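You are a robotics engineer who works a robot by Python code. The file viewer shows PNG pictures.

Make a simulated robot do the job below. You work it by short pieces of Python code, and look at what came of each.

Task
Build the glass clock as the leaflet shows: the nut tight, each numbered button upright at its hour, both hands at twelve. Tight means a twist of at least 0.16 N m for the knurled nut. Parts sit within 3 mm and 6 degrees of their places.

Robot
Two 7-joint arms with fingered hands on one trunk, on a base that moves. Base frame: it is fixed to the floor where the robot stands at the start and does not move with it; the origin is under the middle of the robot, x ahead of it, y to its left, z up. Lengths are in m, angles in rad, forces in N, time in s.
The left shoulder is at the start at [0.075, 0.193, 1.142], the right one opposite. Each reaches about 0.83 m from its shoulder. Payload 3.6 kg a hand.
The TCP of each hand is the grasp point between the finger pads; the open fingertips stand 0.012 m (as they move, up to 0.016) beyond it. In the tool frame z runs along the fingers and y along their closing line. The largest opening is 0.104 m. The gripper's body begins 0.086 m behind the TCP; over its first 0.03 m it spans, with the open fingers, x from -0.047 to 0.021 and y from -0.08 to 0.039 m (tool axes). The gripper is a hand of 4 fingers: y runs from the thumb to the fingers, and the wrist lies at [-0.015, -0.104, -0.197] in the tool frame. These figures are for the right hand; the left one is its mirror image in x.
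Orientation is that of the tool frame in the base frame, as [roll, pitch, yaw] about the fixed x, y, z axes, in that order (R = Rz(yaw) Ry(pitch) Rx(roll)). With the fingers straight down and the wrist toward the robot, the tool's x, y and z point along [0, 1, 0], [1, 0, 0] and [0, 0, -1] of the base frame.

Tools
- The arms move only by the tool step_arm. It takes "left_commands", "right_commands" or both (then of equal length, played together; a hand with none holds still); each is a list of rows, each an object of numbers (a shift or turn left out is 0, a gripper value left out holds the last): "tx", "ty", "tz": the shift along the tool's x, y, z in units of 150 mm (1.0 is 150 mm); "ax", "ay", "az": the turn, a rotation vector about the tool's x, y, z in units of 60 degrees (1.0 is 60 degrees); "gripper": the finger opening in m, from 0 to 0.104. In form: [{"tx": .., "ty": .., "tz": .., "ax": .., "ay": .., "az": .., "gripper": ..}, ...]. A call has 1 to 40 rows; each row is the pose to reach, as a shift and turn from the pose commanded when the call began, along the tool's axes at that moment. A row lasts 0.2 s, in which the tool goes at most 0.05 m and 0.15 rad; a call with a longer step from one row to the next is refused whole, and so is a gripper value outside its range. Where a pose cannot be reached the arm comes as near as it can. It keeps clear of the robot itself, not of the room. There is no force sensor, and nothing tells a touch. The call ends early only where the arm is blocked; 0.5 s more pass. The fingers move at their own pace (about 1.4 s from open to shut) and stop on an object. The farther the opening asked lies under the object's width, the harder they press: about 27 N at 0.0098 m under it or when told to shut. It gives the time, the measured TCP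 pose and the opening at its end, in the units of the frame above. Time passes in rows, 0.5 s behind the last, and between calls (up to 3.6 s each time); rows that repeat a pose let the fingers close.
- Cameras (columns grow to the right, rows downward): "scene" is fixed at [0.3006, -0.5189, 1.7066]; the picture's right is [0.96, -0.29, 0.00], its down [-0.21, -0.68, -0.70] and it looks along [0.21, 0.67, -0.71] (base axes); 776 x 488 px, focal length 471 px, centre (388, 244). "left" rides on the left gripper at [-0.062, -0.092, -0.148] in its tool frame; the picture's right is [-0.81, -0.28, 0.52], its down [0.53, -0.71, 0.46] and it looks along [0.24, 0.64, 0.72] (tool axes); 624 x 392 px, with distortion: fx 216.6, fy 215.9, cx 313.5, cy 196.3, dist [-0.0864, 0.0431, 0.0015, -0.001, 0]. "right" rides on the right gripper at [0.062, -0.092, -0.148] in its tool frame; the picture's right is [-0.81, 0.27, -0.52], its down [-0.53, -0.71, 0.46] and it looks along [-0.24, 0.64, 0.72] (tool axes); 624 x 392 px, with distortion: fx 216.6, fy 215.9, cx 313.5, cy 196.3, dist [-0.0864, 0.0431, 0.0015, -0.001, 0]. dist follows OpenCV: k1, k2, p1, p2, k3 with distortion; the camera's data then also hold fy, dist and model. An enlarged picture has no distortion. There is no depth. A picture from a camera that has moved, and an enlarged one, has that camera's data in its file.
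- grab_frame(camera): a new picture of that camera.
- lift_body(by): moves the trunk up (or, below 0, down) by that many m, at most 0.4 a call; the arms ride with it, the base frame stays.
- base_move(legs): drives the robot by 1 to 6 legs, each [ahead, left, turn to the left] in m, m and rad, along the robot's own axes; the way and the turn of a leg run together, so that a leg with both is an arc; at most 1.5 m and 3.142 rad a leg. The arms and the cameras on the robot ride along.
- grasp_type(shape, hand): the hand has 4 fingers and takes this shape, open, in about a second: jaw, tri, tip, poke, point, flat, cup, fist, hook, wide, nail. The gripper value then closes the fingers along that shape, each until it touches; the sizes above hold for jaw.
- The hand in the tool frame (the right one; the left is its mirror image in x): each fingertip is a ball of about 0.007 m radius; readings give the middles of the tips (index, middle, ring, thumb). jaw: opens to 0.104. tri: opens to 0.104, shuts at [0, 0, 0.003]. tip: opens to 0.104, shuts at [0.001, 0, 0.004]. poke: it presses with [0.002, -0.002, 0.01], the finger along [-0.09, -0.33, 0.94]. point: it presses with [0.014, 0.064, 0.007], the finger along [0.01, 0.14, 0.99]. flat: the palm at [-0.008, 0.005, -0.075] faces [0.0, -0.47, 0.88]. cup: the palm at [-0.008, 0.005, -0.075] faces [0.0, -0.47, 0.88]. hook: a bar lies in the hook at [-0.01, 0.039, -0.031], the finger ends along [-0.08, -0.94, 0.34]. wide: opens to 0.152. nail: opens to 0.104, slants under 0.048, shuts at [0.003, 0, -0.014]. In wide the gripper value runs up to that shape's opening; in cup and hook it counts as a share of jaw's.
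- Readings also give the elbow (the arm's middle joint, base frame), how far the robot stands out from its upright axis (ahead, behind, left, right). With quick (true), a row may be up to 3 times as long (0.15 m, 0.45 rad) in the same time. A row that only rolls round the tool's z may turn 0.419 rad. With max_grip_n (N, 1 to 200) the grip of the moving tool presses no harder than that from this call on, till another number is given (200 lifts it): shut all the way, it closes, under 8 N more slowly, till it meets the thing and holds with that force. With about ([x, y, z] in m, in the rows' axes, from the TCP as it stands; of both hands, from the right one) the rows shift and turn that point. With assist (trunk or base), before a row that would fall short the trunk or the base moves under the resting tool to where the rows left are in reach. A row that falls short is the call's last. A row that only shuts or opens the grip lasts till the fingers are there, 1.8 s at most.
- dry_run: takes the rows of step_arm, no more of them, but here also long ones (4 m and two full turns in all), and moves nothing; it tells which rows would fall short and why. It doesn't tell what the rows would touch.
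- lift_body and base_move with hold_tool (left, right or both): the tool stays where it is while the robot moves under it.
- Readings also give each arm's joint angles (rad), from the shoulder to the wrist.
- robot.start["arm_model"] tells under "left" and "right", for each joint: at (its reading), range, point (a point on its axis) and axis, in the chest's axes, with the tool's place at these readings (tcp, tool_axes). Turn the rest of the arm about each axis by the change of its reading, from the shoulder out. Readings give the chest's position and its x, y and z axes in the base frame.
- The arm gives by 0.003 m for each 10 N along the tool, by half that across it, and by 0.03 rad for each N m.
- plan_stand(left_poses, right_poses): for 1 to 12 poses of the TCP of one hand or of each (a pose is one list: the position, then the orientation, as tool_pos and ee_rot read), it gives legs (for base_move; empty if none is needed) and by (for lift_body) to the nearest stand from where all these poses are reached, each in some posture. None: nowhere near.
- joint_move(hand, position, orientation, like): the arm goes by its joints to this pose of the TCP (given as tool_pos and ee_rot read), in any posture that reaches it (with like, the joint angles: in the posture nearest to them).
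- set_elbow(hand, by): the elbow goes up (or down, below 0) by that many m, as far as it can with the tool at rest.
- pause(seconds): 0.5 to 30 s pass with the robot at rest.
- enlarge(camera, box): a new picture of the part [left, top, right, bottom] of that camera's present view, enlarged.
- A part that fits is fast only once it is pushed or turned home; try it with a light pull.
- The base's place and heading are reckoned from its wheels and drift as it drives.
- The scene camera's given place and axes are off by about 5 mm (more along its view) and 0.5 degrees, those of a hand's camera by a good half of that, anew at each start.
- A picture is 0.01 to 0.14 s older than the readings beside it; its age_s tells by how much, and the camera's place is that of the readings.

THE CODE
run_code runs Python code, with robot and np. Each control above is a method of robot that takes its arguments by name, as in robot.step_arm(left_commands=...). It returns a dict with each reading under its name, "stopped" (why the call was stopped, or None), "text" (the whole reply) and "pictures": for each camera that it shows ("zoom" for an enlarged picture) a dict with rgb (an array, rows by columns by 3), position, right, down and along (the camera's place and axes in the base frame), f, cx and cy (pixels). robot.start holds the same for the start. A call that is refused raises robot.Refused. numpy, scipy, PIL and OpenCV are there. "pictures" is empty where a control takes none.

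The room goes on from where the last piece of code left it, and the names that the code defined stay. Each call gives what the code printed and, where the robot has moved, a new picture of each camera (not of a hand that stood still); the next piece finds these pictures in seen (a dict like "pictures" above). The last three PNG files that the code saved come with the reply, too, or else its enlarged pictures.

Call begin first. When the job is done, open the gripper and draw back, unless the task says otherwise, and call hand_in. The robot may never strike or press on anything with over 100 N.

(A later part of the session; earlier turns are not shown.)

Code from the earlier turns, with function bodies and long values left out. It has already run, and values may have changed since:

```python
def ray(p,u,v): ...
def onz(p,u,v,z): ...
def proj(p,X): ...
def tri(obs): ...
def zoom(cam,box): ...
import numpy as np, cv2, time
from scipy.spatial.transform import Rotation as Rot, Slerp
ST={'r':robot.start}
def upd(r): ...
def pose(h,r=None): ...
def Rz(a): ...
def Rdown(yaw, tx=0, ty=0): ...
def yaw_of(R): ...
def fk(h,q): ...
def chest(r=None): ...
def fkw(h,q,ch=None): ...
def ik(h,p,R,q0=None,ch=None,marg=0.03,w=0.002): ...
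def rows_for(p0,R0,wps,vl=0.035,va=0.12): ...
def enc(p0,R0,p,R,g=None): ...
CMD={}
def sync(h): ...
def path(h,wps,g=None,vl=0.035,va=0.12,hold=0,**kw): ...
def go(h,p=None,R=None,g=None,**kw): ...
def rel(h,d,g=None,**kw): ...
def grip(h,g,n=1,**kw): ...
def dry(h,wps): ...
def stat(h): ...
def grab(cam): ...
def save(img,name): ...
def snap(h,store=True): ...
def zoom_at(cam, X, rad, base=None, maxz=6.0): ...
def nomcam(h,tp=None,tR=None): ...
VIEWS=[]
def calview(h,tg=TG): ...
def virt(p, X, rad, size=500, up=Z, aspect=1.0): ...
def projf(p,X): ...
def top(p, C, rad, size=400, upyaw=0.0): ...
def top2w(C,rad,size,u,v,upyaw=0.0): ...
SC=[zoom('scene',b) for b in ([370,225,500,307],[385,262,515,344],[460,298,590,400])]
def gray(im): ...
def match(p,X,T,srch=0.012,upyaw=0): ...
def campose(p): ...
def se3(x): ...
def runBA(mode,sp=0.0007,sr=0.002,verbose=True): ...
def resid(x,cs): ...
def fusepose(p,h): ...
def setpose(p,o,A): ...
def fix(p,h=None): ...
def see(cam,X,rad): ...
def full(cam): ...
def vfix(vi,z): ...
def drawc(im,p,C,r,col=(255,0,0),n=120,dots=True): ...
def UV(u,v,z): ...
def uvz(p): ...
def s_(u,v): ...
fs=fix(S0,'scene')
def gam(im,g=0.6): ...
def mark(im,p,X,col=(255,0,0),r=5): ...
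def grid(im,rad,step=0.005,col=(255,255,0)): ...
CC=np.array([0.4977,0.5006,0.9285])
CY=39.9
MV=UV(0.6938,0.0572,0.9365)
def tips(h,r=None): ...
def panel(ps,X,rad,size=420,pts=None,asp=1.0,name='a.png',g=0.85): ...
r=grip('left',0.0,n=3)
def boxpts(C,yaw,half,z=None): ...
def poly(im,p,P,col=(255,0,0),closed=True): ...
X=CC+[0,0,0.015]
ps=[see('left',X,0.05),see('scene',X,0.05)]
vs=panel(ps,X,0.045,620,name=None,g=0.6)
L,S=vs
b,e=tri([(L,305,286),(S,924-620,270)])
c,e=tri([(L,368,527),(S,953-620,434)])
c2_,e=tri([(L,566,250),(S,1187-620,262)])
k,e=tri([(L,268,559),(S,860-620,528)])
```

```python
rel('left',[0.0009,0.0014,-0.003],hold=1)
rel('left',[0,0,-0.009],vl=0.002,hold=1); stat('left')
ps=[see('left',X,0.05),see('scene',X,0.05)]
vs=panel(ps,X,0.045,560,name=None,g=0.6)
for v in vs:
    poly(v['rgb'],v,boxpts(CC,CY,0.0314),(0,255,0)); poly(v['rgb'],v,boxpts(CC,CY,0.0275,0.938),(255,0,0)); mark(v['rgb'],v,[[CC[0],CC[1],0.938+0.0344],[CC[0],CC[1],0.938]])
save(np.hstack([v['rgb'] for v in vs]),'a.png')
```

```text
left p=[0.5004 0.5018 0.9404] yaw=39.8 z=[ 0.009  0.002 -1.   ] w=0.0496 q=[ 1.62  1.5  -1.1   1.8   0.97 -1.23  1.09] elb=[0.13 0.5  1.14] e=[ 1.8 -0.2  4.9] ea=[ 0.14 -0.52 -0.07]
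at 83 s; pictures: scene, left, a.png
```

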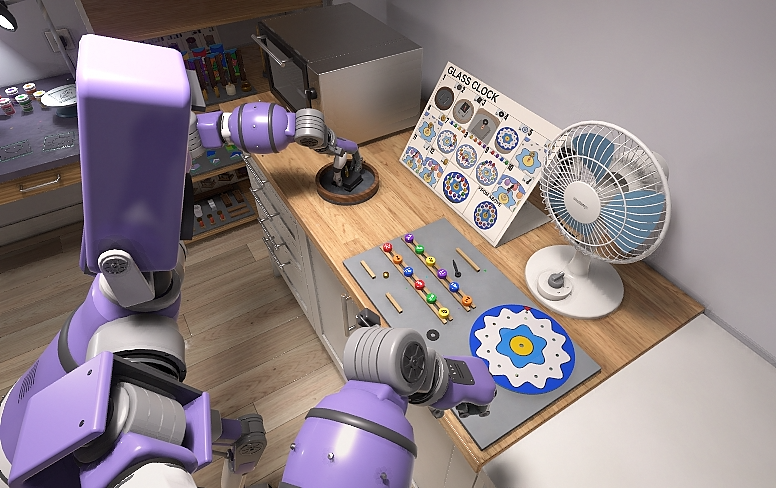

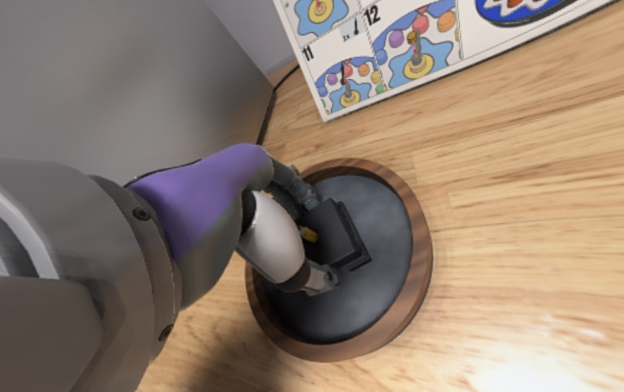

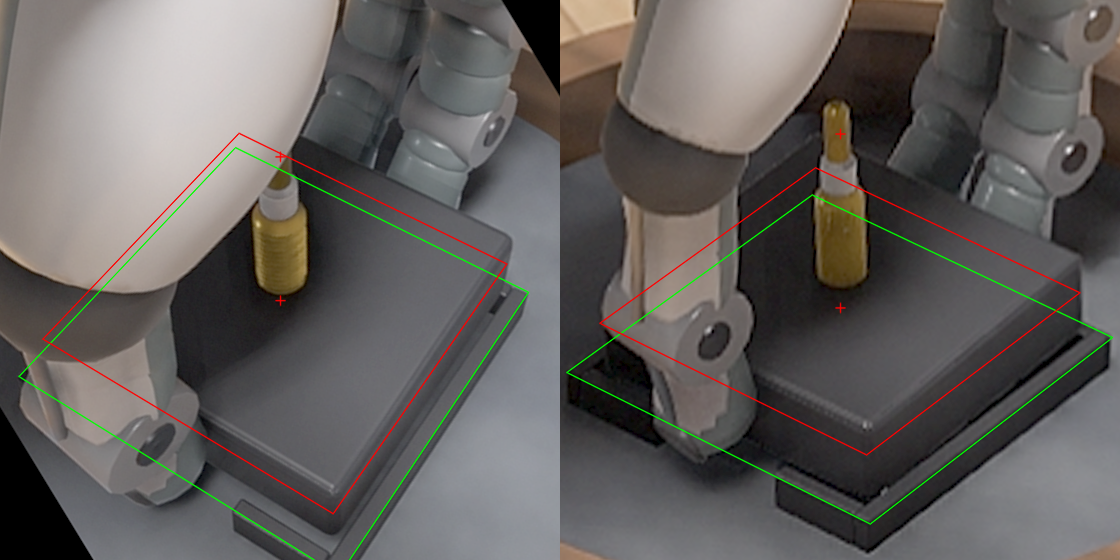

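```python
rel('left',[0,0,0.0065],hold=2); stat('left')
ps=[see('left',X,0.05),see('scene',X,0.05)]
for zz,nm in ((0.946,'a.png'),(0.9305,'b.png')):
    save(np.hstack([grid(gam(top(p,[CC[0],CC[1],zz],0.04,560,CY),0.55),0.04) for p in ps]),nm)
```

```text
left p=[0.4986 0.5014 0.9429] yaw=39.9 z=[ 0.    -0.003 -1.   ] w=0.0497 q=[ 1.63  1.49 -1.1   1.79  0.98 -1.25  1.08] elb=[0.12 0.5  1.14] e=[ 0.  -0.6  0.9] ea=[-0.15 -0.   -0.01]
at 84 s; pictures: scene, a.png, b.png
```

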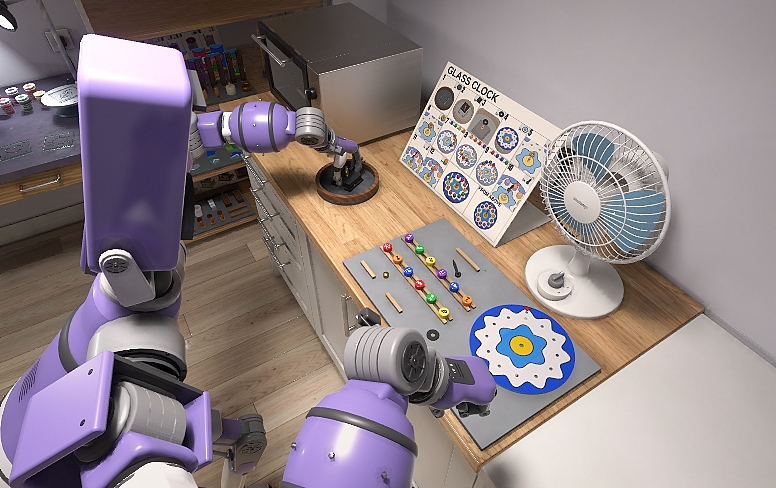

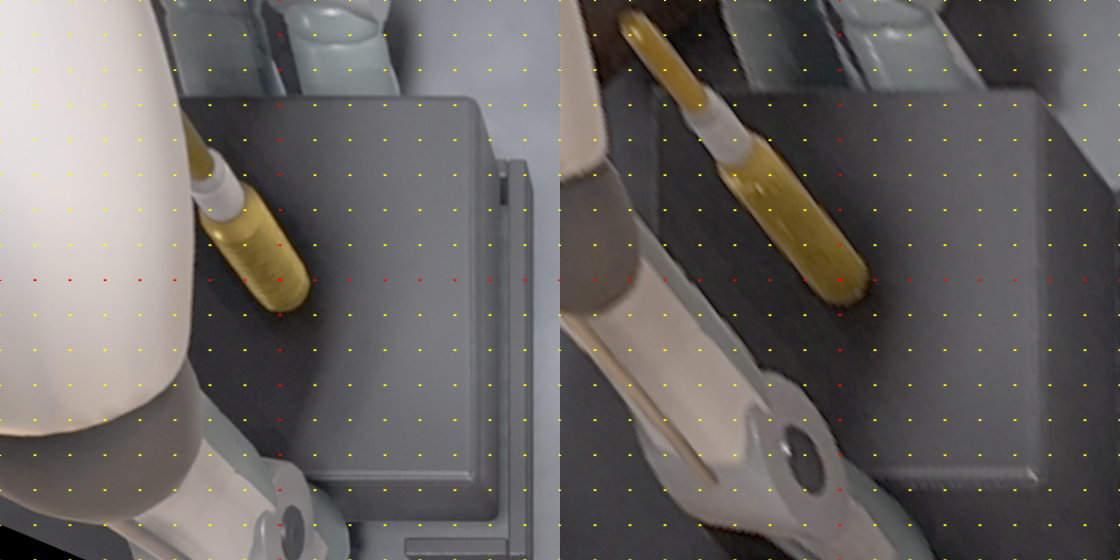

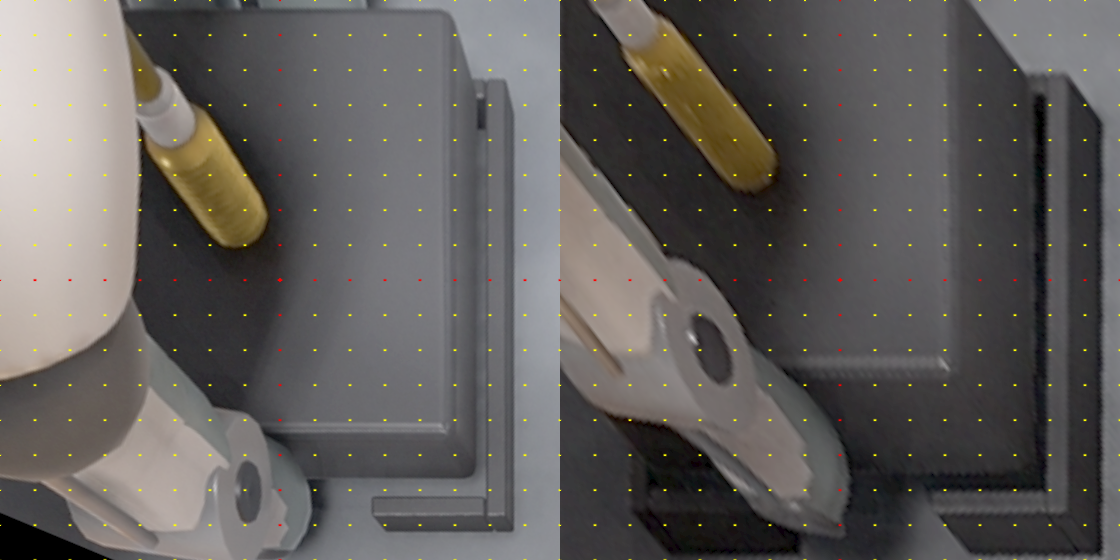

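```python
F40=Rz(CY)[:,0]; L40=Rz(CY)[:,1]
rel('left',-0.0010*F40,hold=1)
rel('left',[0,0,-0.004],vl=0.001,hold=1); stat('left')
if pose('left')[0][2]-CMD['left'][0][2]<0.0017:
    rel('left',[0,0,-0.003],vl=0.001,hold=1); stat('left')
ps=[see('left',X,0.05),see('scene',X,0.05)]
vs=panel(ps,X,0.045,500,name=None,g=0.6)
for v in vs:
    poly(v['rgb'],v,boxpts(CC,CY,0.0314),(0,255,0)); poly(v['rgb'],v,boxpts(CC,CY,0.0275,0.938),(255,0,0)); mark(v['rgb'],v,[[CC[0],CC[1],0.938+0.0344],[CC[0],CC[1],0.938]])
save(np.hstack([v['rgb'] for v in vs]),'a.png')
```

```text
left p=[0.4982 0.5008 0.9393] yaw=39.9 z=[ 0.    -0.003 -1.   ] w=0.0497 q=[ 1.62  1.49 -1.1   1.8   0.98 -1.24  1.08] elb=[0.12 0.5  1.14] e=[ 0.4 -0.6  1.3] ea=[-0.15 -0.   -0.01]
left p=[0.4986 0.5014 0.9381] yaw=39.9 z=[ 0.006  0.002 -1.   ] w=0.0498 q=[ 1.62  1.5  -1.1   1.8   0.97 -1.23  1.09] elb=[0.12 0.5  1.13] e=[0.8 0.  3.1] ea=[ 0.12 -0.32 -0.01]
at 86 s; pictures: scene, left, a.png
```

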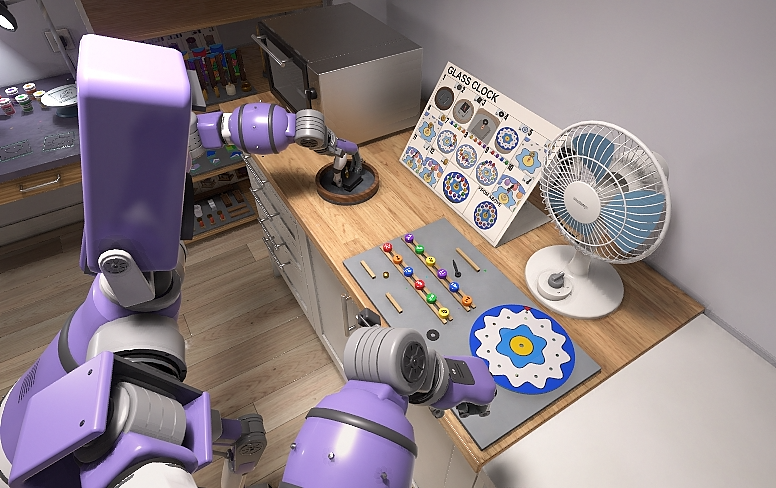

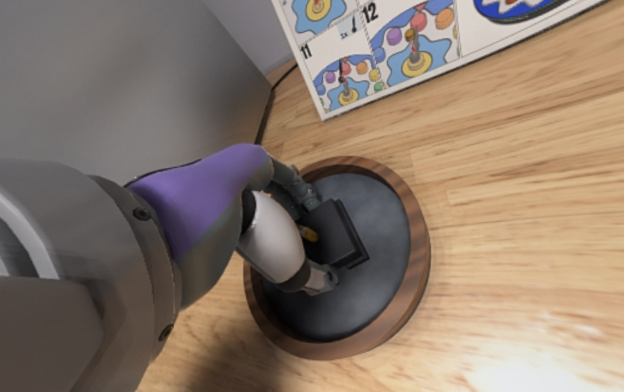

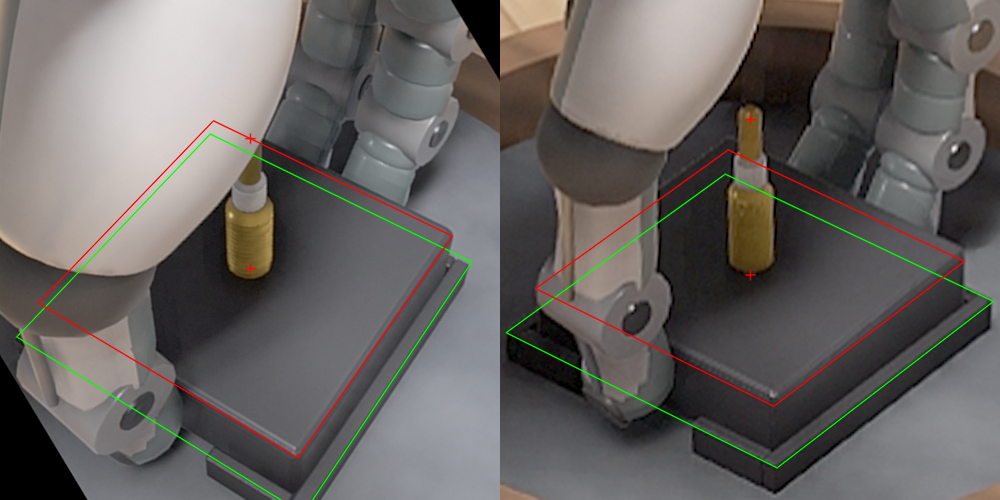

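```python
rel('left',[0,0,0.002],hold=1)
grip('left',0.066); 
rel('left',[0,0,0.07],vl=0.015,hold=1); stat('left')
ps=[see('left',X,0.05),see('scene',X,0.05)]
vs=panel(ps,X,0.045,500,name=None,g=0.6)
for v in vs:
    poly(v['rgb'],v,boxpts(CC,CY,0.0314),(0,255,0)); poly(v['rgb'],v,boxpts(CC,CY,0.0275,0.938),(255,0,0)); mark(v['rgb'],v,[[CC[0],CC[1],0.938+0.0344],[CC[0],CC[1],0.938]])
save(np.hstack([v['rgb'] for v in vs]),'a.png')
```

```text
left p=[0.4985 0.5012 1.0073] yaw=39.8 z=[ 0.001 -0.002 -1.   ] w=0.0662 q=[ 1.72  1.47 -0.98  1.78  1.05 -1.42  0.97] elb=[0.13 0.5  1.14] e=[ 0.7 -0.2  0.3] ea=[-0.11 -0.05 -0.07]
at 90 s; pictures: scene, left, a.png
```

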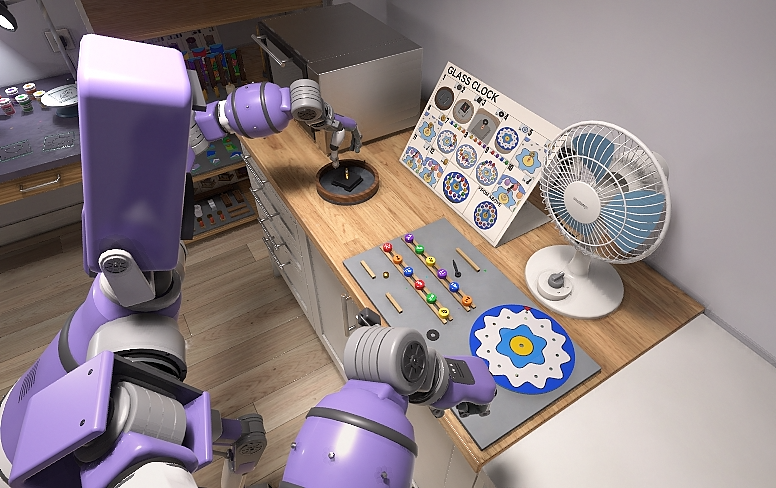

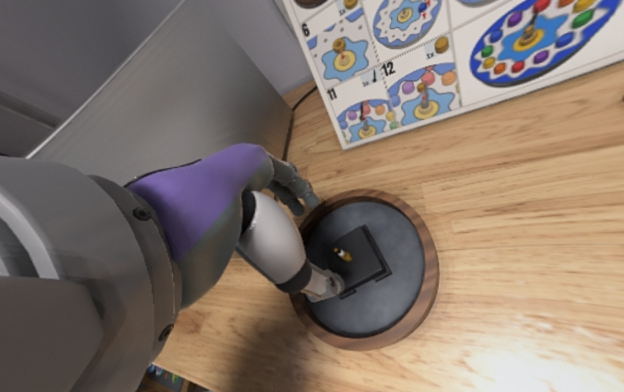

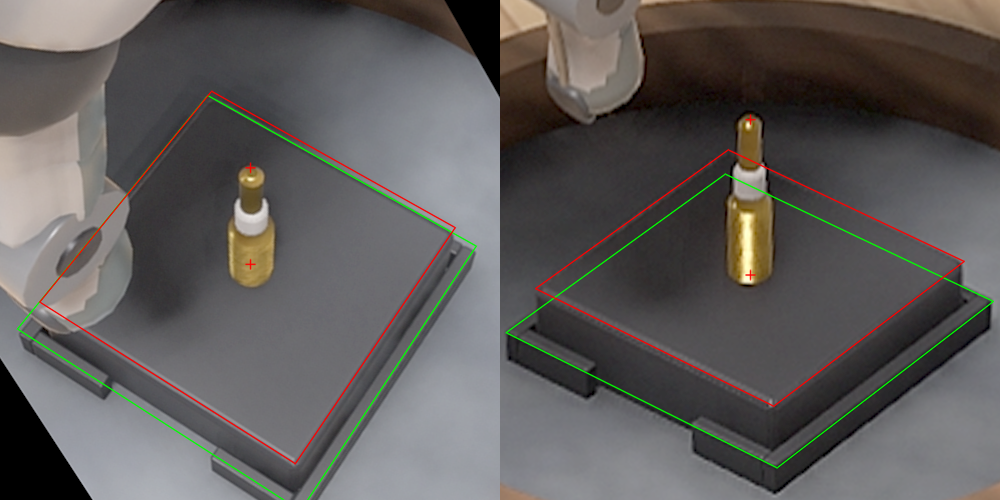

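```python
SH=np.array([CC[0],CC[1],0.9385])
RW=np.array([0.5425,-0.037,0.923])
def bestz(vi,X):
    v=VIEWS[vi]; b=None
    for z in v['z']:
        q=vfix(vi,z); uv=projf(q,X)[0]; H,W=z['rgb'].shape[:2]
        if 30<uv[0]<W-30 and 30<uv[1]<H-30 and (b is None or q['f']>b['f']): b=q
    return b
ims=[grid(gam(top(p,RW,0.02,320,0),0.7),0.02) for p in (bestz(4,RW),bestz(21,RW),bestz(16,RW),fix(SC[1],'scene'))]
save(np.hstack(ims),'a.png')
path('left',[((0.50,0.35,1.04),Rdown(20)),((0.53,0.1,1.03),Rdown(0))])
upd(robot.grasp_type(shape='nail',hand='left')); r=grip('left',0.036); print(r['left_fingertips'],r['left_grip_width'])
```

```text
Traceback (most recent call last):
  File "code33", line 10, in <module>
    ims=[grid(gam(top(p,RW,0.02,320,0),0.7),0.02) for p in (bestz(4,RW),bestz(21,RW),bestz(16,RW),fix(SC[1],'scene'))]
                  ~~~^^^^^^^^^^^^^^^^^
  File "code16", line 21, in top
    m=projf(p,Pn).reshape(size,size,2).astype(np.float32)
      ~~~~~^^^^^^
  File "code16", line 11, in projf
    X=np.atleast_2d(X)-p['position']; zc=np.maximum(X@p['along'],1e-4); x=X@p['right']/zc; y=X@p['down']/zc
                       ~^^^^^^^^^^^^
TypeError: 'NoneType' object is not subscriptable
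at 90 s; pictures: none, as the robot has not moved
```

```python
ps=[p for p in (bestz(4,RW),bestz(21,RW),bestz(16,RW),bestz(10,RW),fix(SC[1],'scene')) if p is not None]
ims=[grid(gam(top(p,RW,0.02,320,0),0.7),0.02) for p in ps]
save(np.hstack(ims),'a.png')
path('left',[((0.50,0.35,1.04),Rdown(20)),((0.53,0.1,1.03),Rdown(0))])
upd(robot.grasp_type(shape='nail',hand='left')); r=grip('left',0.036); print(r['left_fingertips'],r['left_grip_width'])
```

```text
[[-0.0018, 0.0238, -0.0137], [0.0095, -0.0038, -0.0476], [0.0248, -0.0066, -0.0553], [-0.0019, -0.0257, -0.0149]] 0.0359
at 96 s; pictures: scene, left, a.png
```

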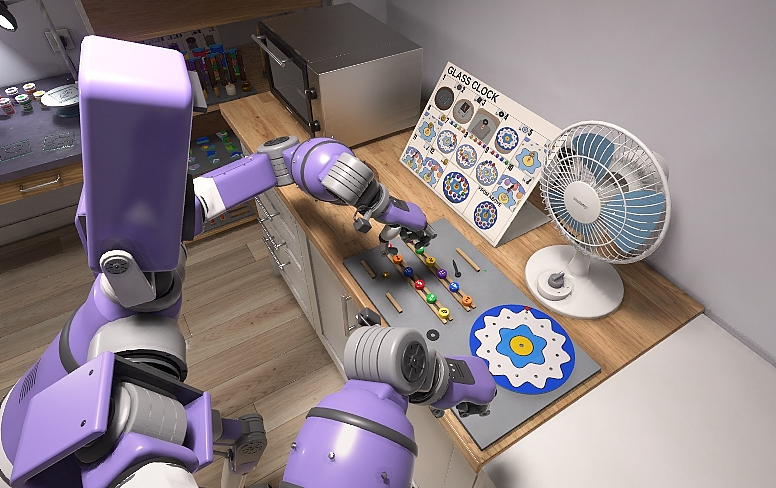

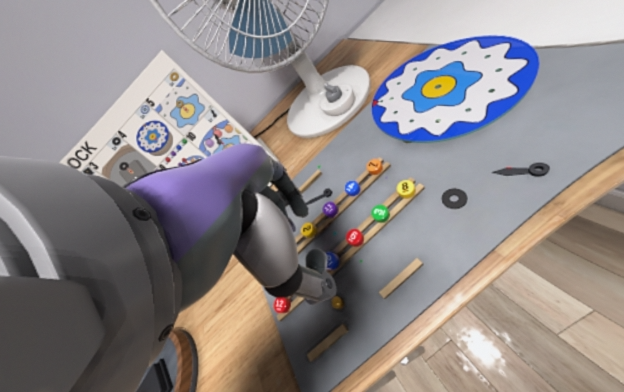

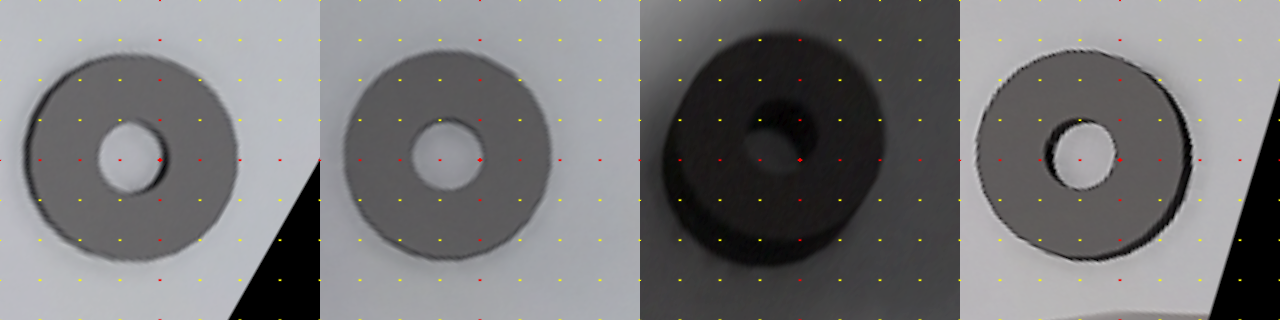

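```python
RW=np.array([0.5431,-0.033,0.9244]); ZM=0.9222
def midtip(h):
    t=np.array(ST['r'][h+'_fingertips']); return (t[0]+t[3])/2
def tcp_for(h,X,R,m=None): return np.array(X)-R@(midtip(h) if m is None else m)
def err(h):
    p,R=pose(h); return (p-CMD[h][0])*1000, np.degrees(Rot.from_matrix(R@CMD[h][1].T).as_rotvec())
R=Rdown(5)
go('left',tcp_for('left',[RW[0],RW[1],ZM+0.06],R),R)
go('left',tcp_for('left',[RW[0],RW[1],ZM+0.014],R),vl=0.012,hold=2); stat('left')
for i in range(8):
    rel('left',[0,0,-0.001]); print(i,round((CMD['left'][0]+R@midtip('left'))[2]-ZM,4),*err('left'),ST['r']['left_fingertips'][0],ST['r']['left_fingertips'][3])
X=RW+[0,0,0.008]
ps=[see('left',X,0.04),see('scene',X,0.04),see('right',X,0.04)]
vs=panel(ps,X,0.035,420,tips('left')[[0,3]],g=0.7)
```

```text
left p=[ 0.5436 -0.0295  0.9219] yaw=4.8 z=[ 0.003  0.002 -1.   ] w=0.0363 q=[ 1.81  0.28 -1.33  1.78  0.68 -1.71  1.41] elb=[0.37 0.25 1.07] e=[ 0.   2.  -0.1] ea=[ 0.13 -0.2  -0.23]
0 0.013 [-0.067   0.3534 -0.65  ] [ 0.0224 -0.2622 -0.2328] [-0.0019, 0.0251, -0.0138] [-0.0011, -0.0263, -0.0145]
1 0.012 [-0.067  -0.2466  0.55  ] [ 0.0224 -0.2622 -0.2328] [-0.0019, 0.0251, -0.0138] [-0.0011, -0.0263, -0.0145]
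2 0.011 [-1.167  -0.3466  0.35  ] [ 0.0224 -0.2622 -0.2328] [-0.0019, 0.0251, -0.0138] [-0.0011, -0.0263, -0.0145]
3 0.01 [-1.067   0.6534 -0.55  ] [ 0.0224 -0.2622 -0.2328] [-0.0019, 0.0251, -0.0138] [-0.0011, -0.0263, -0.0145]
4 0.009 [-0.167   1.1534  0.75  ] [ 0.0224 -0.2622 -0.2328] [-0.0019, 0.0251, -0.0138] [-0.0011, -0.0263, -0.0145]
5 0.008 [-0.767   2.1534 -0.25  ] [ 0.0224 -0.2622 -0.2328] [-0.0019, 0.0251, -0.0138] [-0.0011, -0.0263, -0.0145]
6 0.007 [-0.567   0.1534  0.75  ] [ 0.0224 -0.2622 -0.2328] [-0.0019, 0.0251, -0.0138] [-0.0011, -0.0263, -0.0145]
7 0.0063 [ 0.933  -0.5466  0.35  ] [ 0.0224 -0.2622 -0.2328] [-0.0024, 0.0243, -0.0144] [-0.0011, -0.0263, -0.0145]
at 102 s; pictures: scene, left, a.png
```

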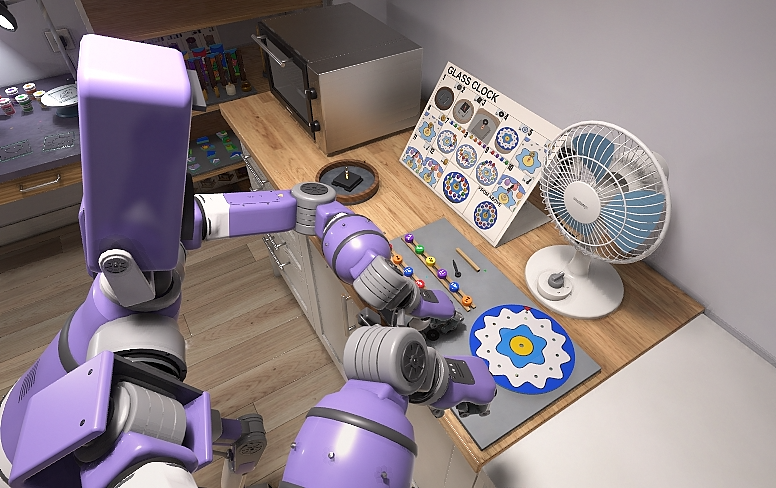

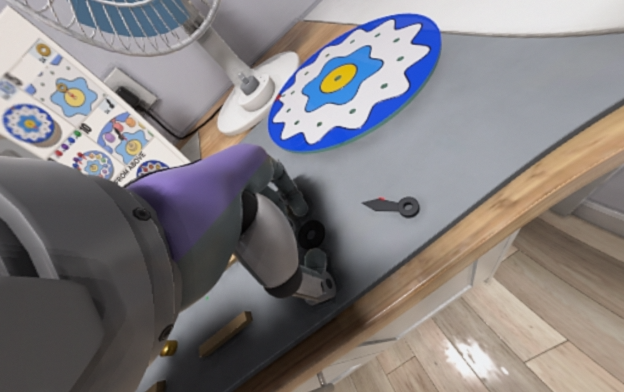

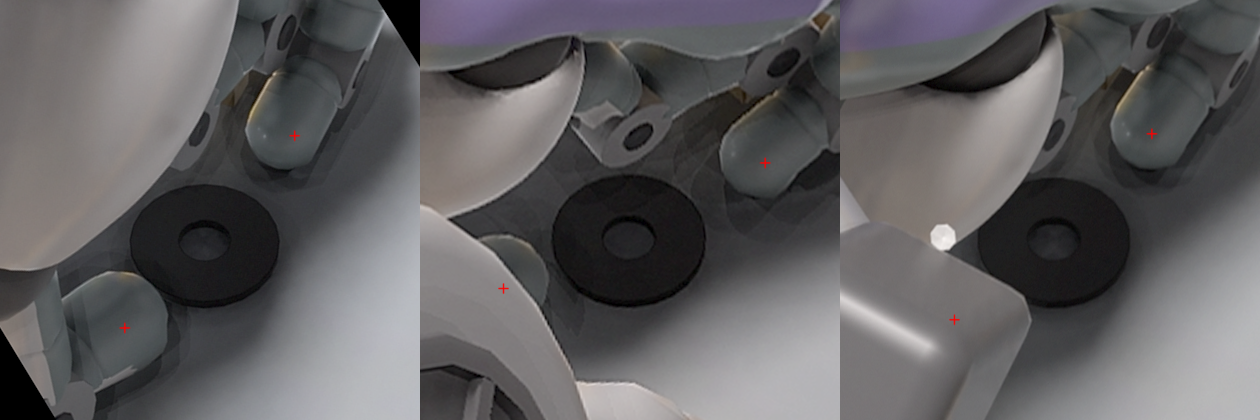

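```python
rel('left',[0,0,-0.002]); print(*err('left'),ST['r']['left_fingertips'])
r=grip('left',0.0,max_grip_n=5); print(r['left_grip_width'],r['left_fingertips'])
r=grip('left',0.0,n=4); print(r['left_grip_width'],r['left_fingertips'])
rel('left',[0,0,0.024],vl=0.008,hold=1); stat('left'); print(ST['r']['left_fingertips'])
X=RW+[0,0,0.024]
ps=[see('left',X,0.04),see('scene',X,0.04),see('right',X,0.04)]
vs=panel(ps,X,0.035,420,tips('left')[[0,3]],g=0.6)
```

```text
[-0.467   0.3534  2.85  ] [-0.0771 -0.4432 -0.2323] [[-0.0019, 0.0248, -0.0143], [0.0095, -0.0038, -0.0476], [0.0248, -0.0066, -0.0553], [-0.0011, -0.0263, -0.0145]]
0.0269 [[-0.0028, 0.0178, -0.0142], [0.0095, -0.0038, -0.0476], [0.0248, -0.0066, -0.0553], [-0.0022, -0.0202, -0.0151]]
0.0194 [[-0.0027, 0.016, -0.0145], [0.0084, -0.0044, -0.0544], [0.0248, -0.0069, -0.0618], [-0.003, -0.018, -0.015]]
left p=[ 0.5417 -0.0327  0.9369] yaw=4.8 z=[ 0.005 -0.002 -1.   ] w=0.0188 q=[ 1.83  0.28 -1.31  1.78  0.7  -1.74  1.4 ] elb=[0.37 0.25 1.07] e=[-1.9 -1.2  0.8] ea=[-0.09 -0.27 -0.23]
[[-0.0027, 0.016, -0.0145], [0.0084, -0.0031, -0.0565], [0.0248, -0.0045, -0.0643], [-0.0031, -0.0181, -0.0137]]
at 106 s; pictures: scene, left, a.png
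```

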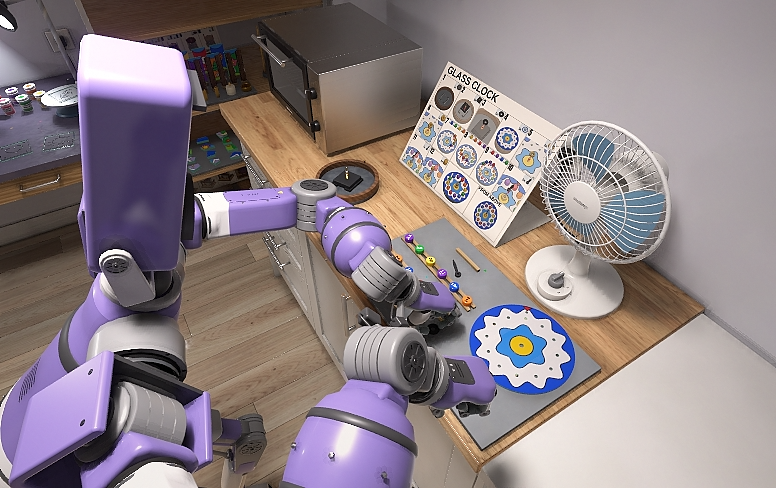

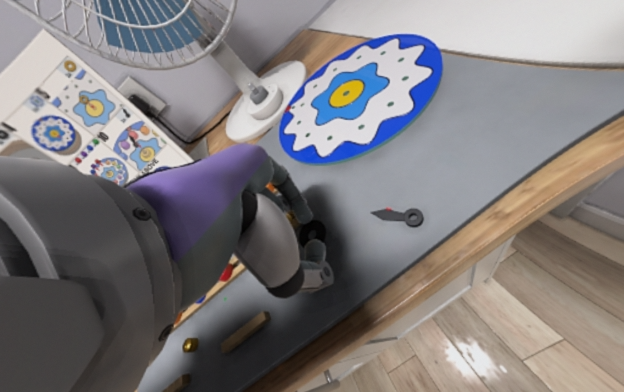

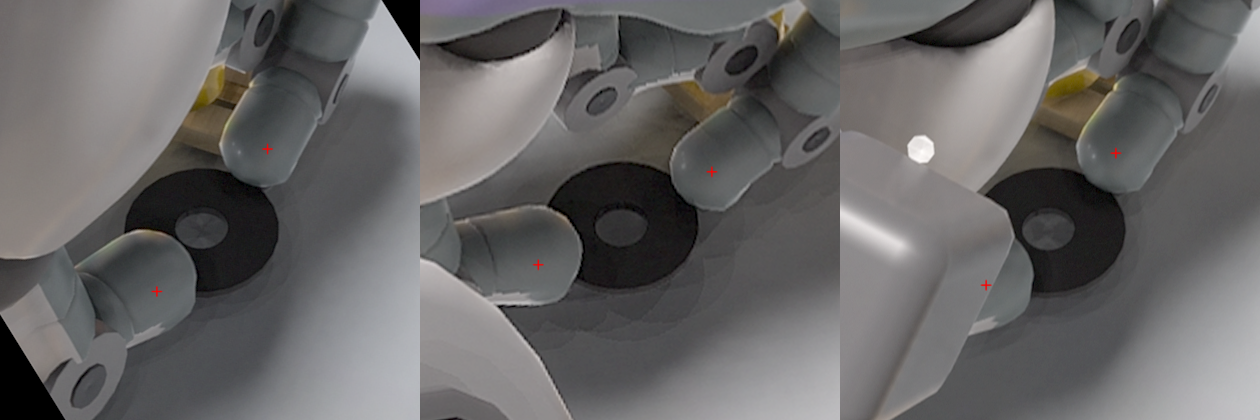

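```python
Xw,e=tri([(vs[0],202,228),(vs[1],200,223),(vs[2],208,228)]); print(Xw,e)
def intool(h,X):
    p,R=CMD[h]; return R.T@(np.array(X)-p)
off=intool('left',Xw); print(off)
R=Rdown(25)
path('left',[(CMD['left'][0]+[0,0,0.06],Rdown(5)),((0.52,0.3,1.02),Rdown(20)),(SH+[0,0,0.07]-R@off,R)],vl=0.03)
go('left',SH+[0,0,0.0344+0.005]-R@off,vl=0.01,hold=2); stat('left')
X=SH+[0,0,0.033]
ps=[see('left',X,0.03),see('scene',X,0.03)]
vs=panel(ps,X,0.025,500,[SH+[0,0,0.0344],SH+[0,0,0.0394]],g=0.6)
```

```text
[ 0.5413 -0.0333  0.9458] [0.0005 0.0003 0.0007]
[-0.0017 -0.0025 -0.0097]
left p=[0.5001 0.504  0.9678] yaw=25.0 z=[-0.001 -0.002 -1.   ] w=0.0172 q=[ 1.63  1.54 -1.04  1.75  1.16 -1.14  0.72] elb=[0.11 0.5  1.15] e=[ 0.9  0.8 -0.4] ea=[-0.09  0.06  0.05]
at 112 s; pictures: scene, left, a.png
```

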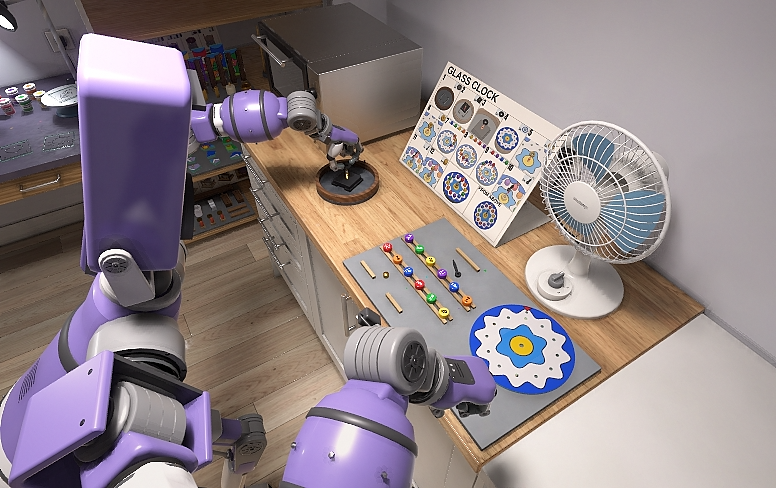

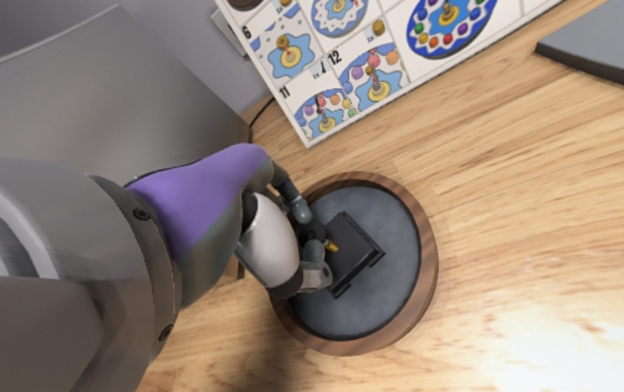

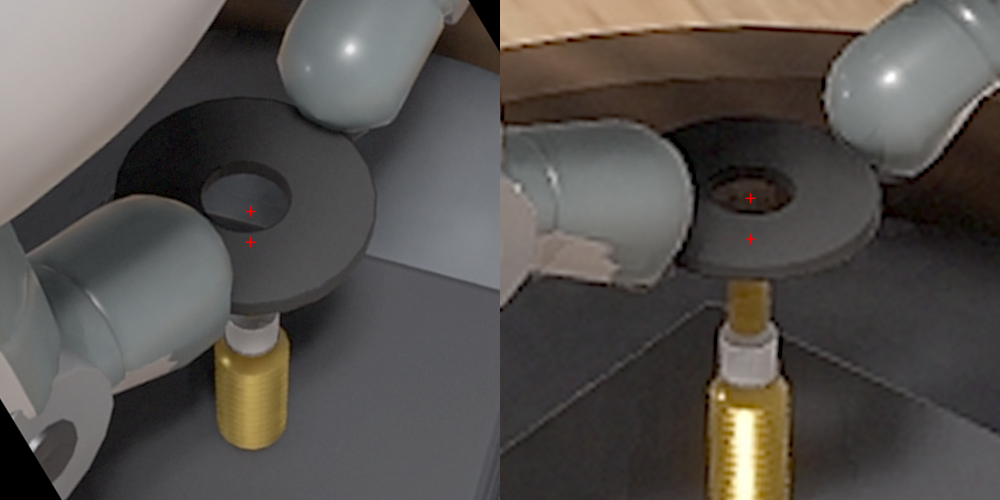

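```python
Xw,e=tri([(vs[0],246,195),(vs[1],249,189)]); Xs,e2=tri([(vs[0],252,330),(vs[1],248.5,340)]); print(Xw-SH,e,Xs-SH,e2)
d=np.r_[SH[:2]-Xw[:2],0]; print(d)
rel('left',d*0.8)
rel('left',[0,0,-0.018],vl=0.003,hold=1); stat('left')
X=SH+[0,0,0.018]
ps=[see('left',X,0.03),see('scene',X,0.03)]
vs=panel(ps,X,0.025,450,[SH+[0,0,0.0344],SH+[0,0,0.0214]],g=0.6)
```

```text
[0.0005 0.0018 0.0393] [0.0003 0.0003] [-0.0012 -0.0029  0.0239] [0.0005 0.0005]
[-0.0005 -0.0018  0.    ]
left p=[0.4996 0.5036 0.9508] yaw=24.9 z=[-0.001  0.001 -1.   ] w=0.0172 q=[ 1.6   1.54 -1.06  1.76  1.14 -1.09  0.75] elb=[0.11 0.5  1.14] e=[0.7 1.9 0.6] ea=[ 0.04  0.05 -0.06]
at 114 s; pictures: scene, left, a.png
```

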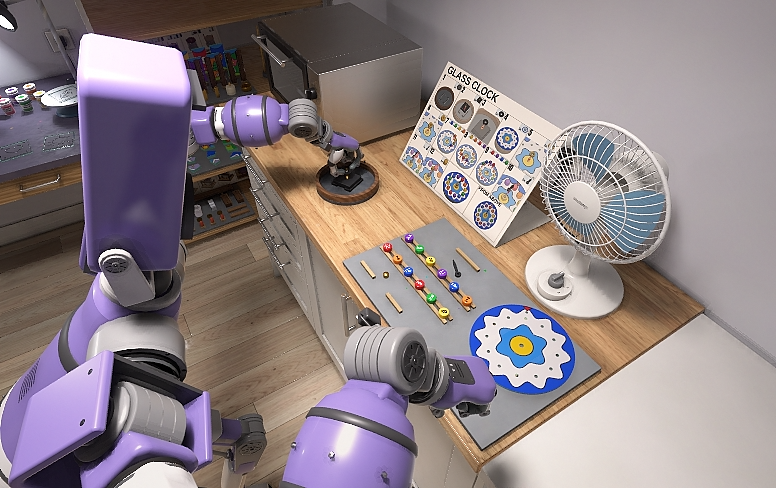

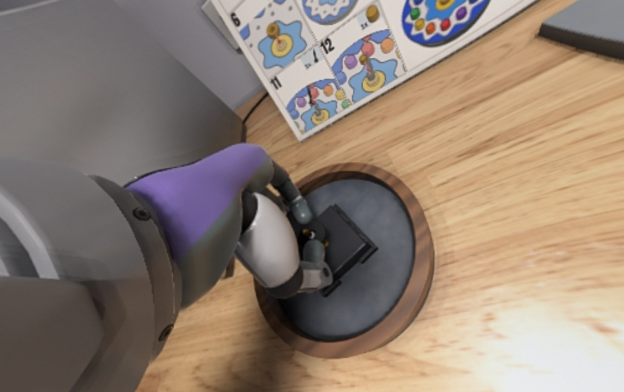

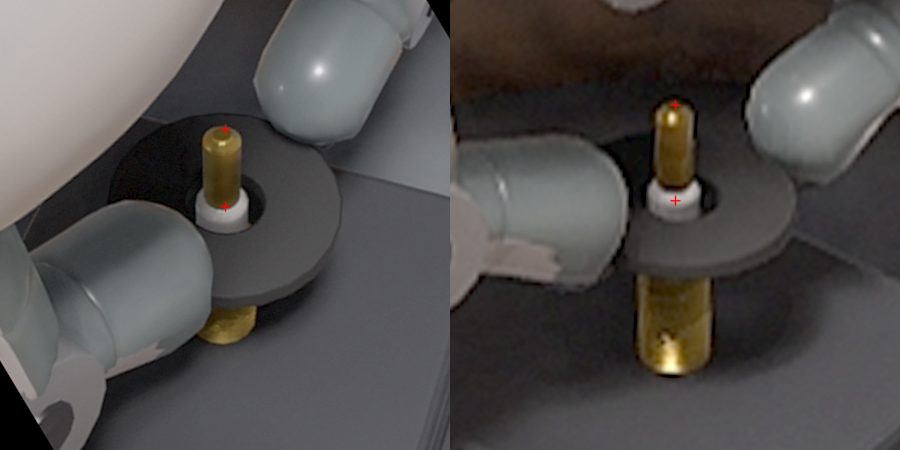

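```python
rel('left',-0.0004*vs[0]['right'])
rel('left',[0,0,-0.008],vl=0.002,hold=1); stat('left')
rel('left',[0,0,-0.009],vl=0.002,hold=1); stat('left')
X=SH+[0,0,0.012]
ps=[see('left',X,0.03),see('scene',X,0.03)]
vs=panel(ps,X,0.025,450,[SH+[0,0,0.0344],SH+[0,0,0.0044]],g=0.6)
```

```text
left p=[0.4979 0.5025 0.9438] yaw=25.1 z=[ 0.002 -0.    -1.   ] w=0.0168 q=[ 1.58  1.55 -1.07  1.76  1.13 -1.06  0.76] elb=[0.11 0.5  1.14] e=[-0.6  0.6  1.6] ea=[-0.01 -0.11  0.05]
left p=[0.4978 0.502  0.934 ] yaw=25.0 z=[-0.    -0.001 -1.   ] w=0.0169 q=[ 1.57  1.55 -1.08  1.76  1.12 -1.04  0.78] elb=[0.11 0.5  1.14] e=[-0.7  0.1  0.8] ea=[-0.07  0.01  0.05]
at 117 s; pictures: scene, left, a.png
```

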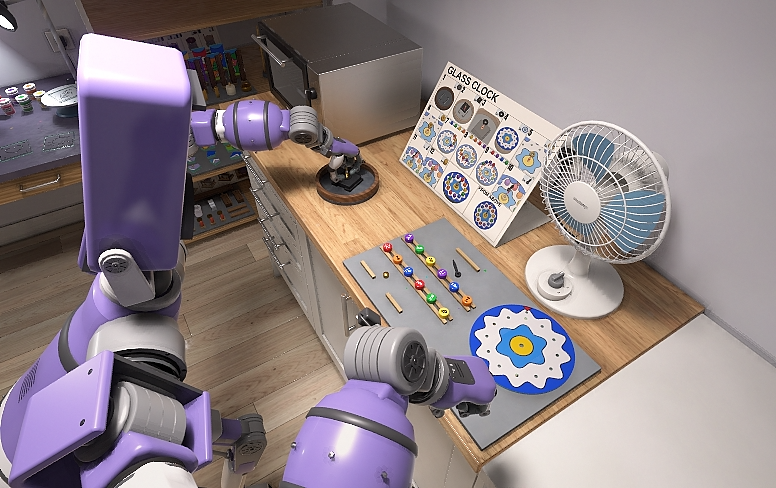

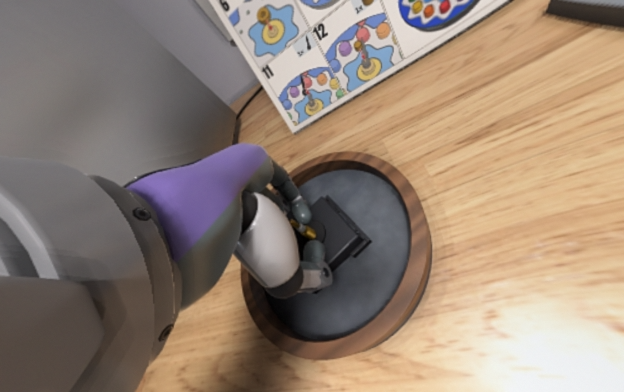

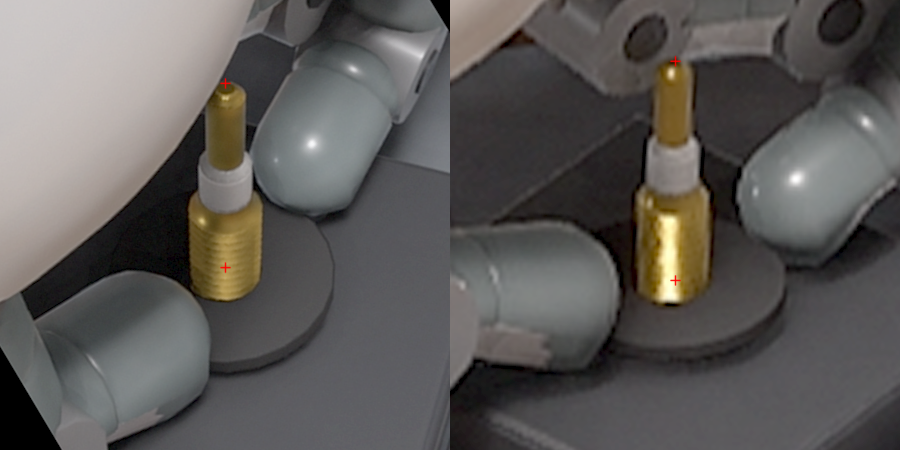

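```python
rel('left',[0,0,-0.002],hold=1)
grip('left',0.036,n=2); stat('left')
rel('left',[0,0,0.08],vl=0.012,hold=1); stat('left')
ps=[see('left',X,0.04),see('scene',X,0.04)]
vs=panel(ps,X,0.035,450,[SH+[0,0,0.0344],SH+[0,0,0.0016]],g=0.6)
# fan geometry
fl=fix(VIEWS[-1]['base'],'left'); fr=vfix(6,VIEWS[6]['base']); fr=fix(VIEWS[6]['base'],'right'); f10=fix(VIEWS[10]['base'],'right')
Xf,e=tri([(fs,582,202),(fr,311,822-784),(f10,359,85)]); print('fan hub',Xf,uvz(Xf),e)
for n,uv in [('baseL',(524,268)),('baseNear',(560,312)),('baseR',(623,290))]: print(n,uvz(onz(fs,*uv,0.918)))
```

```text
left p=[0.4984 0.5018 0.9311] yaw=24.9 z=[ 0.001  0.002 -1.   ] w=0.0371 q=[ 1.56  1.55 -1.09  1.76  1.12 -1.03  0.78] elb=[0.11 0.5  1.14] e=[-0.1 -0.1 -0.1] ea=[ 0.09 -0.06 -0.06]
left p=[0.4987 0.5034 1.0125] yaw=24.9 z=[ 0.002 -0.    -1.   ] w=0.0368 q=[ 1.68  1.52 -0.94  1.74  1.2  -1.27  0.67] elb=[0.12 0.5  1.15] e=[0.2 1.5 1.3] ea=[-0.01 -0.11 -0.06]
fan hub [ 0.8169 -0.0006  1.1796] [ 0.7918 -0.201   1.1796] [0.0041 0.0067 0.0028]
baseL [ 0.8034 -0.121   0.918 ]
baseNear [ 0.7816 -0.2531  0.918 ]
baseR [ 0.9438 -0.2815  0.918 ]
at 120 s; pictures: scene, left, a.png
```

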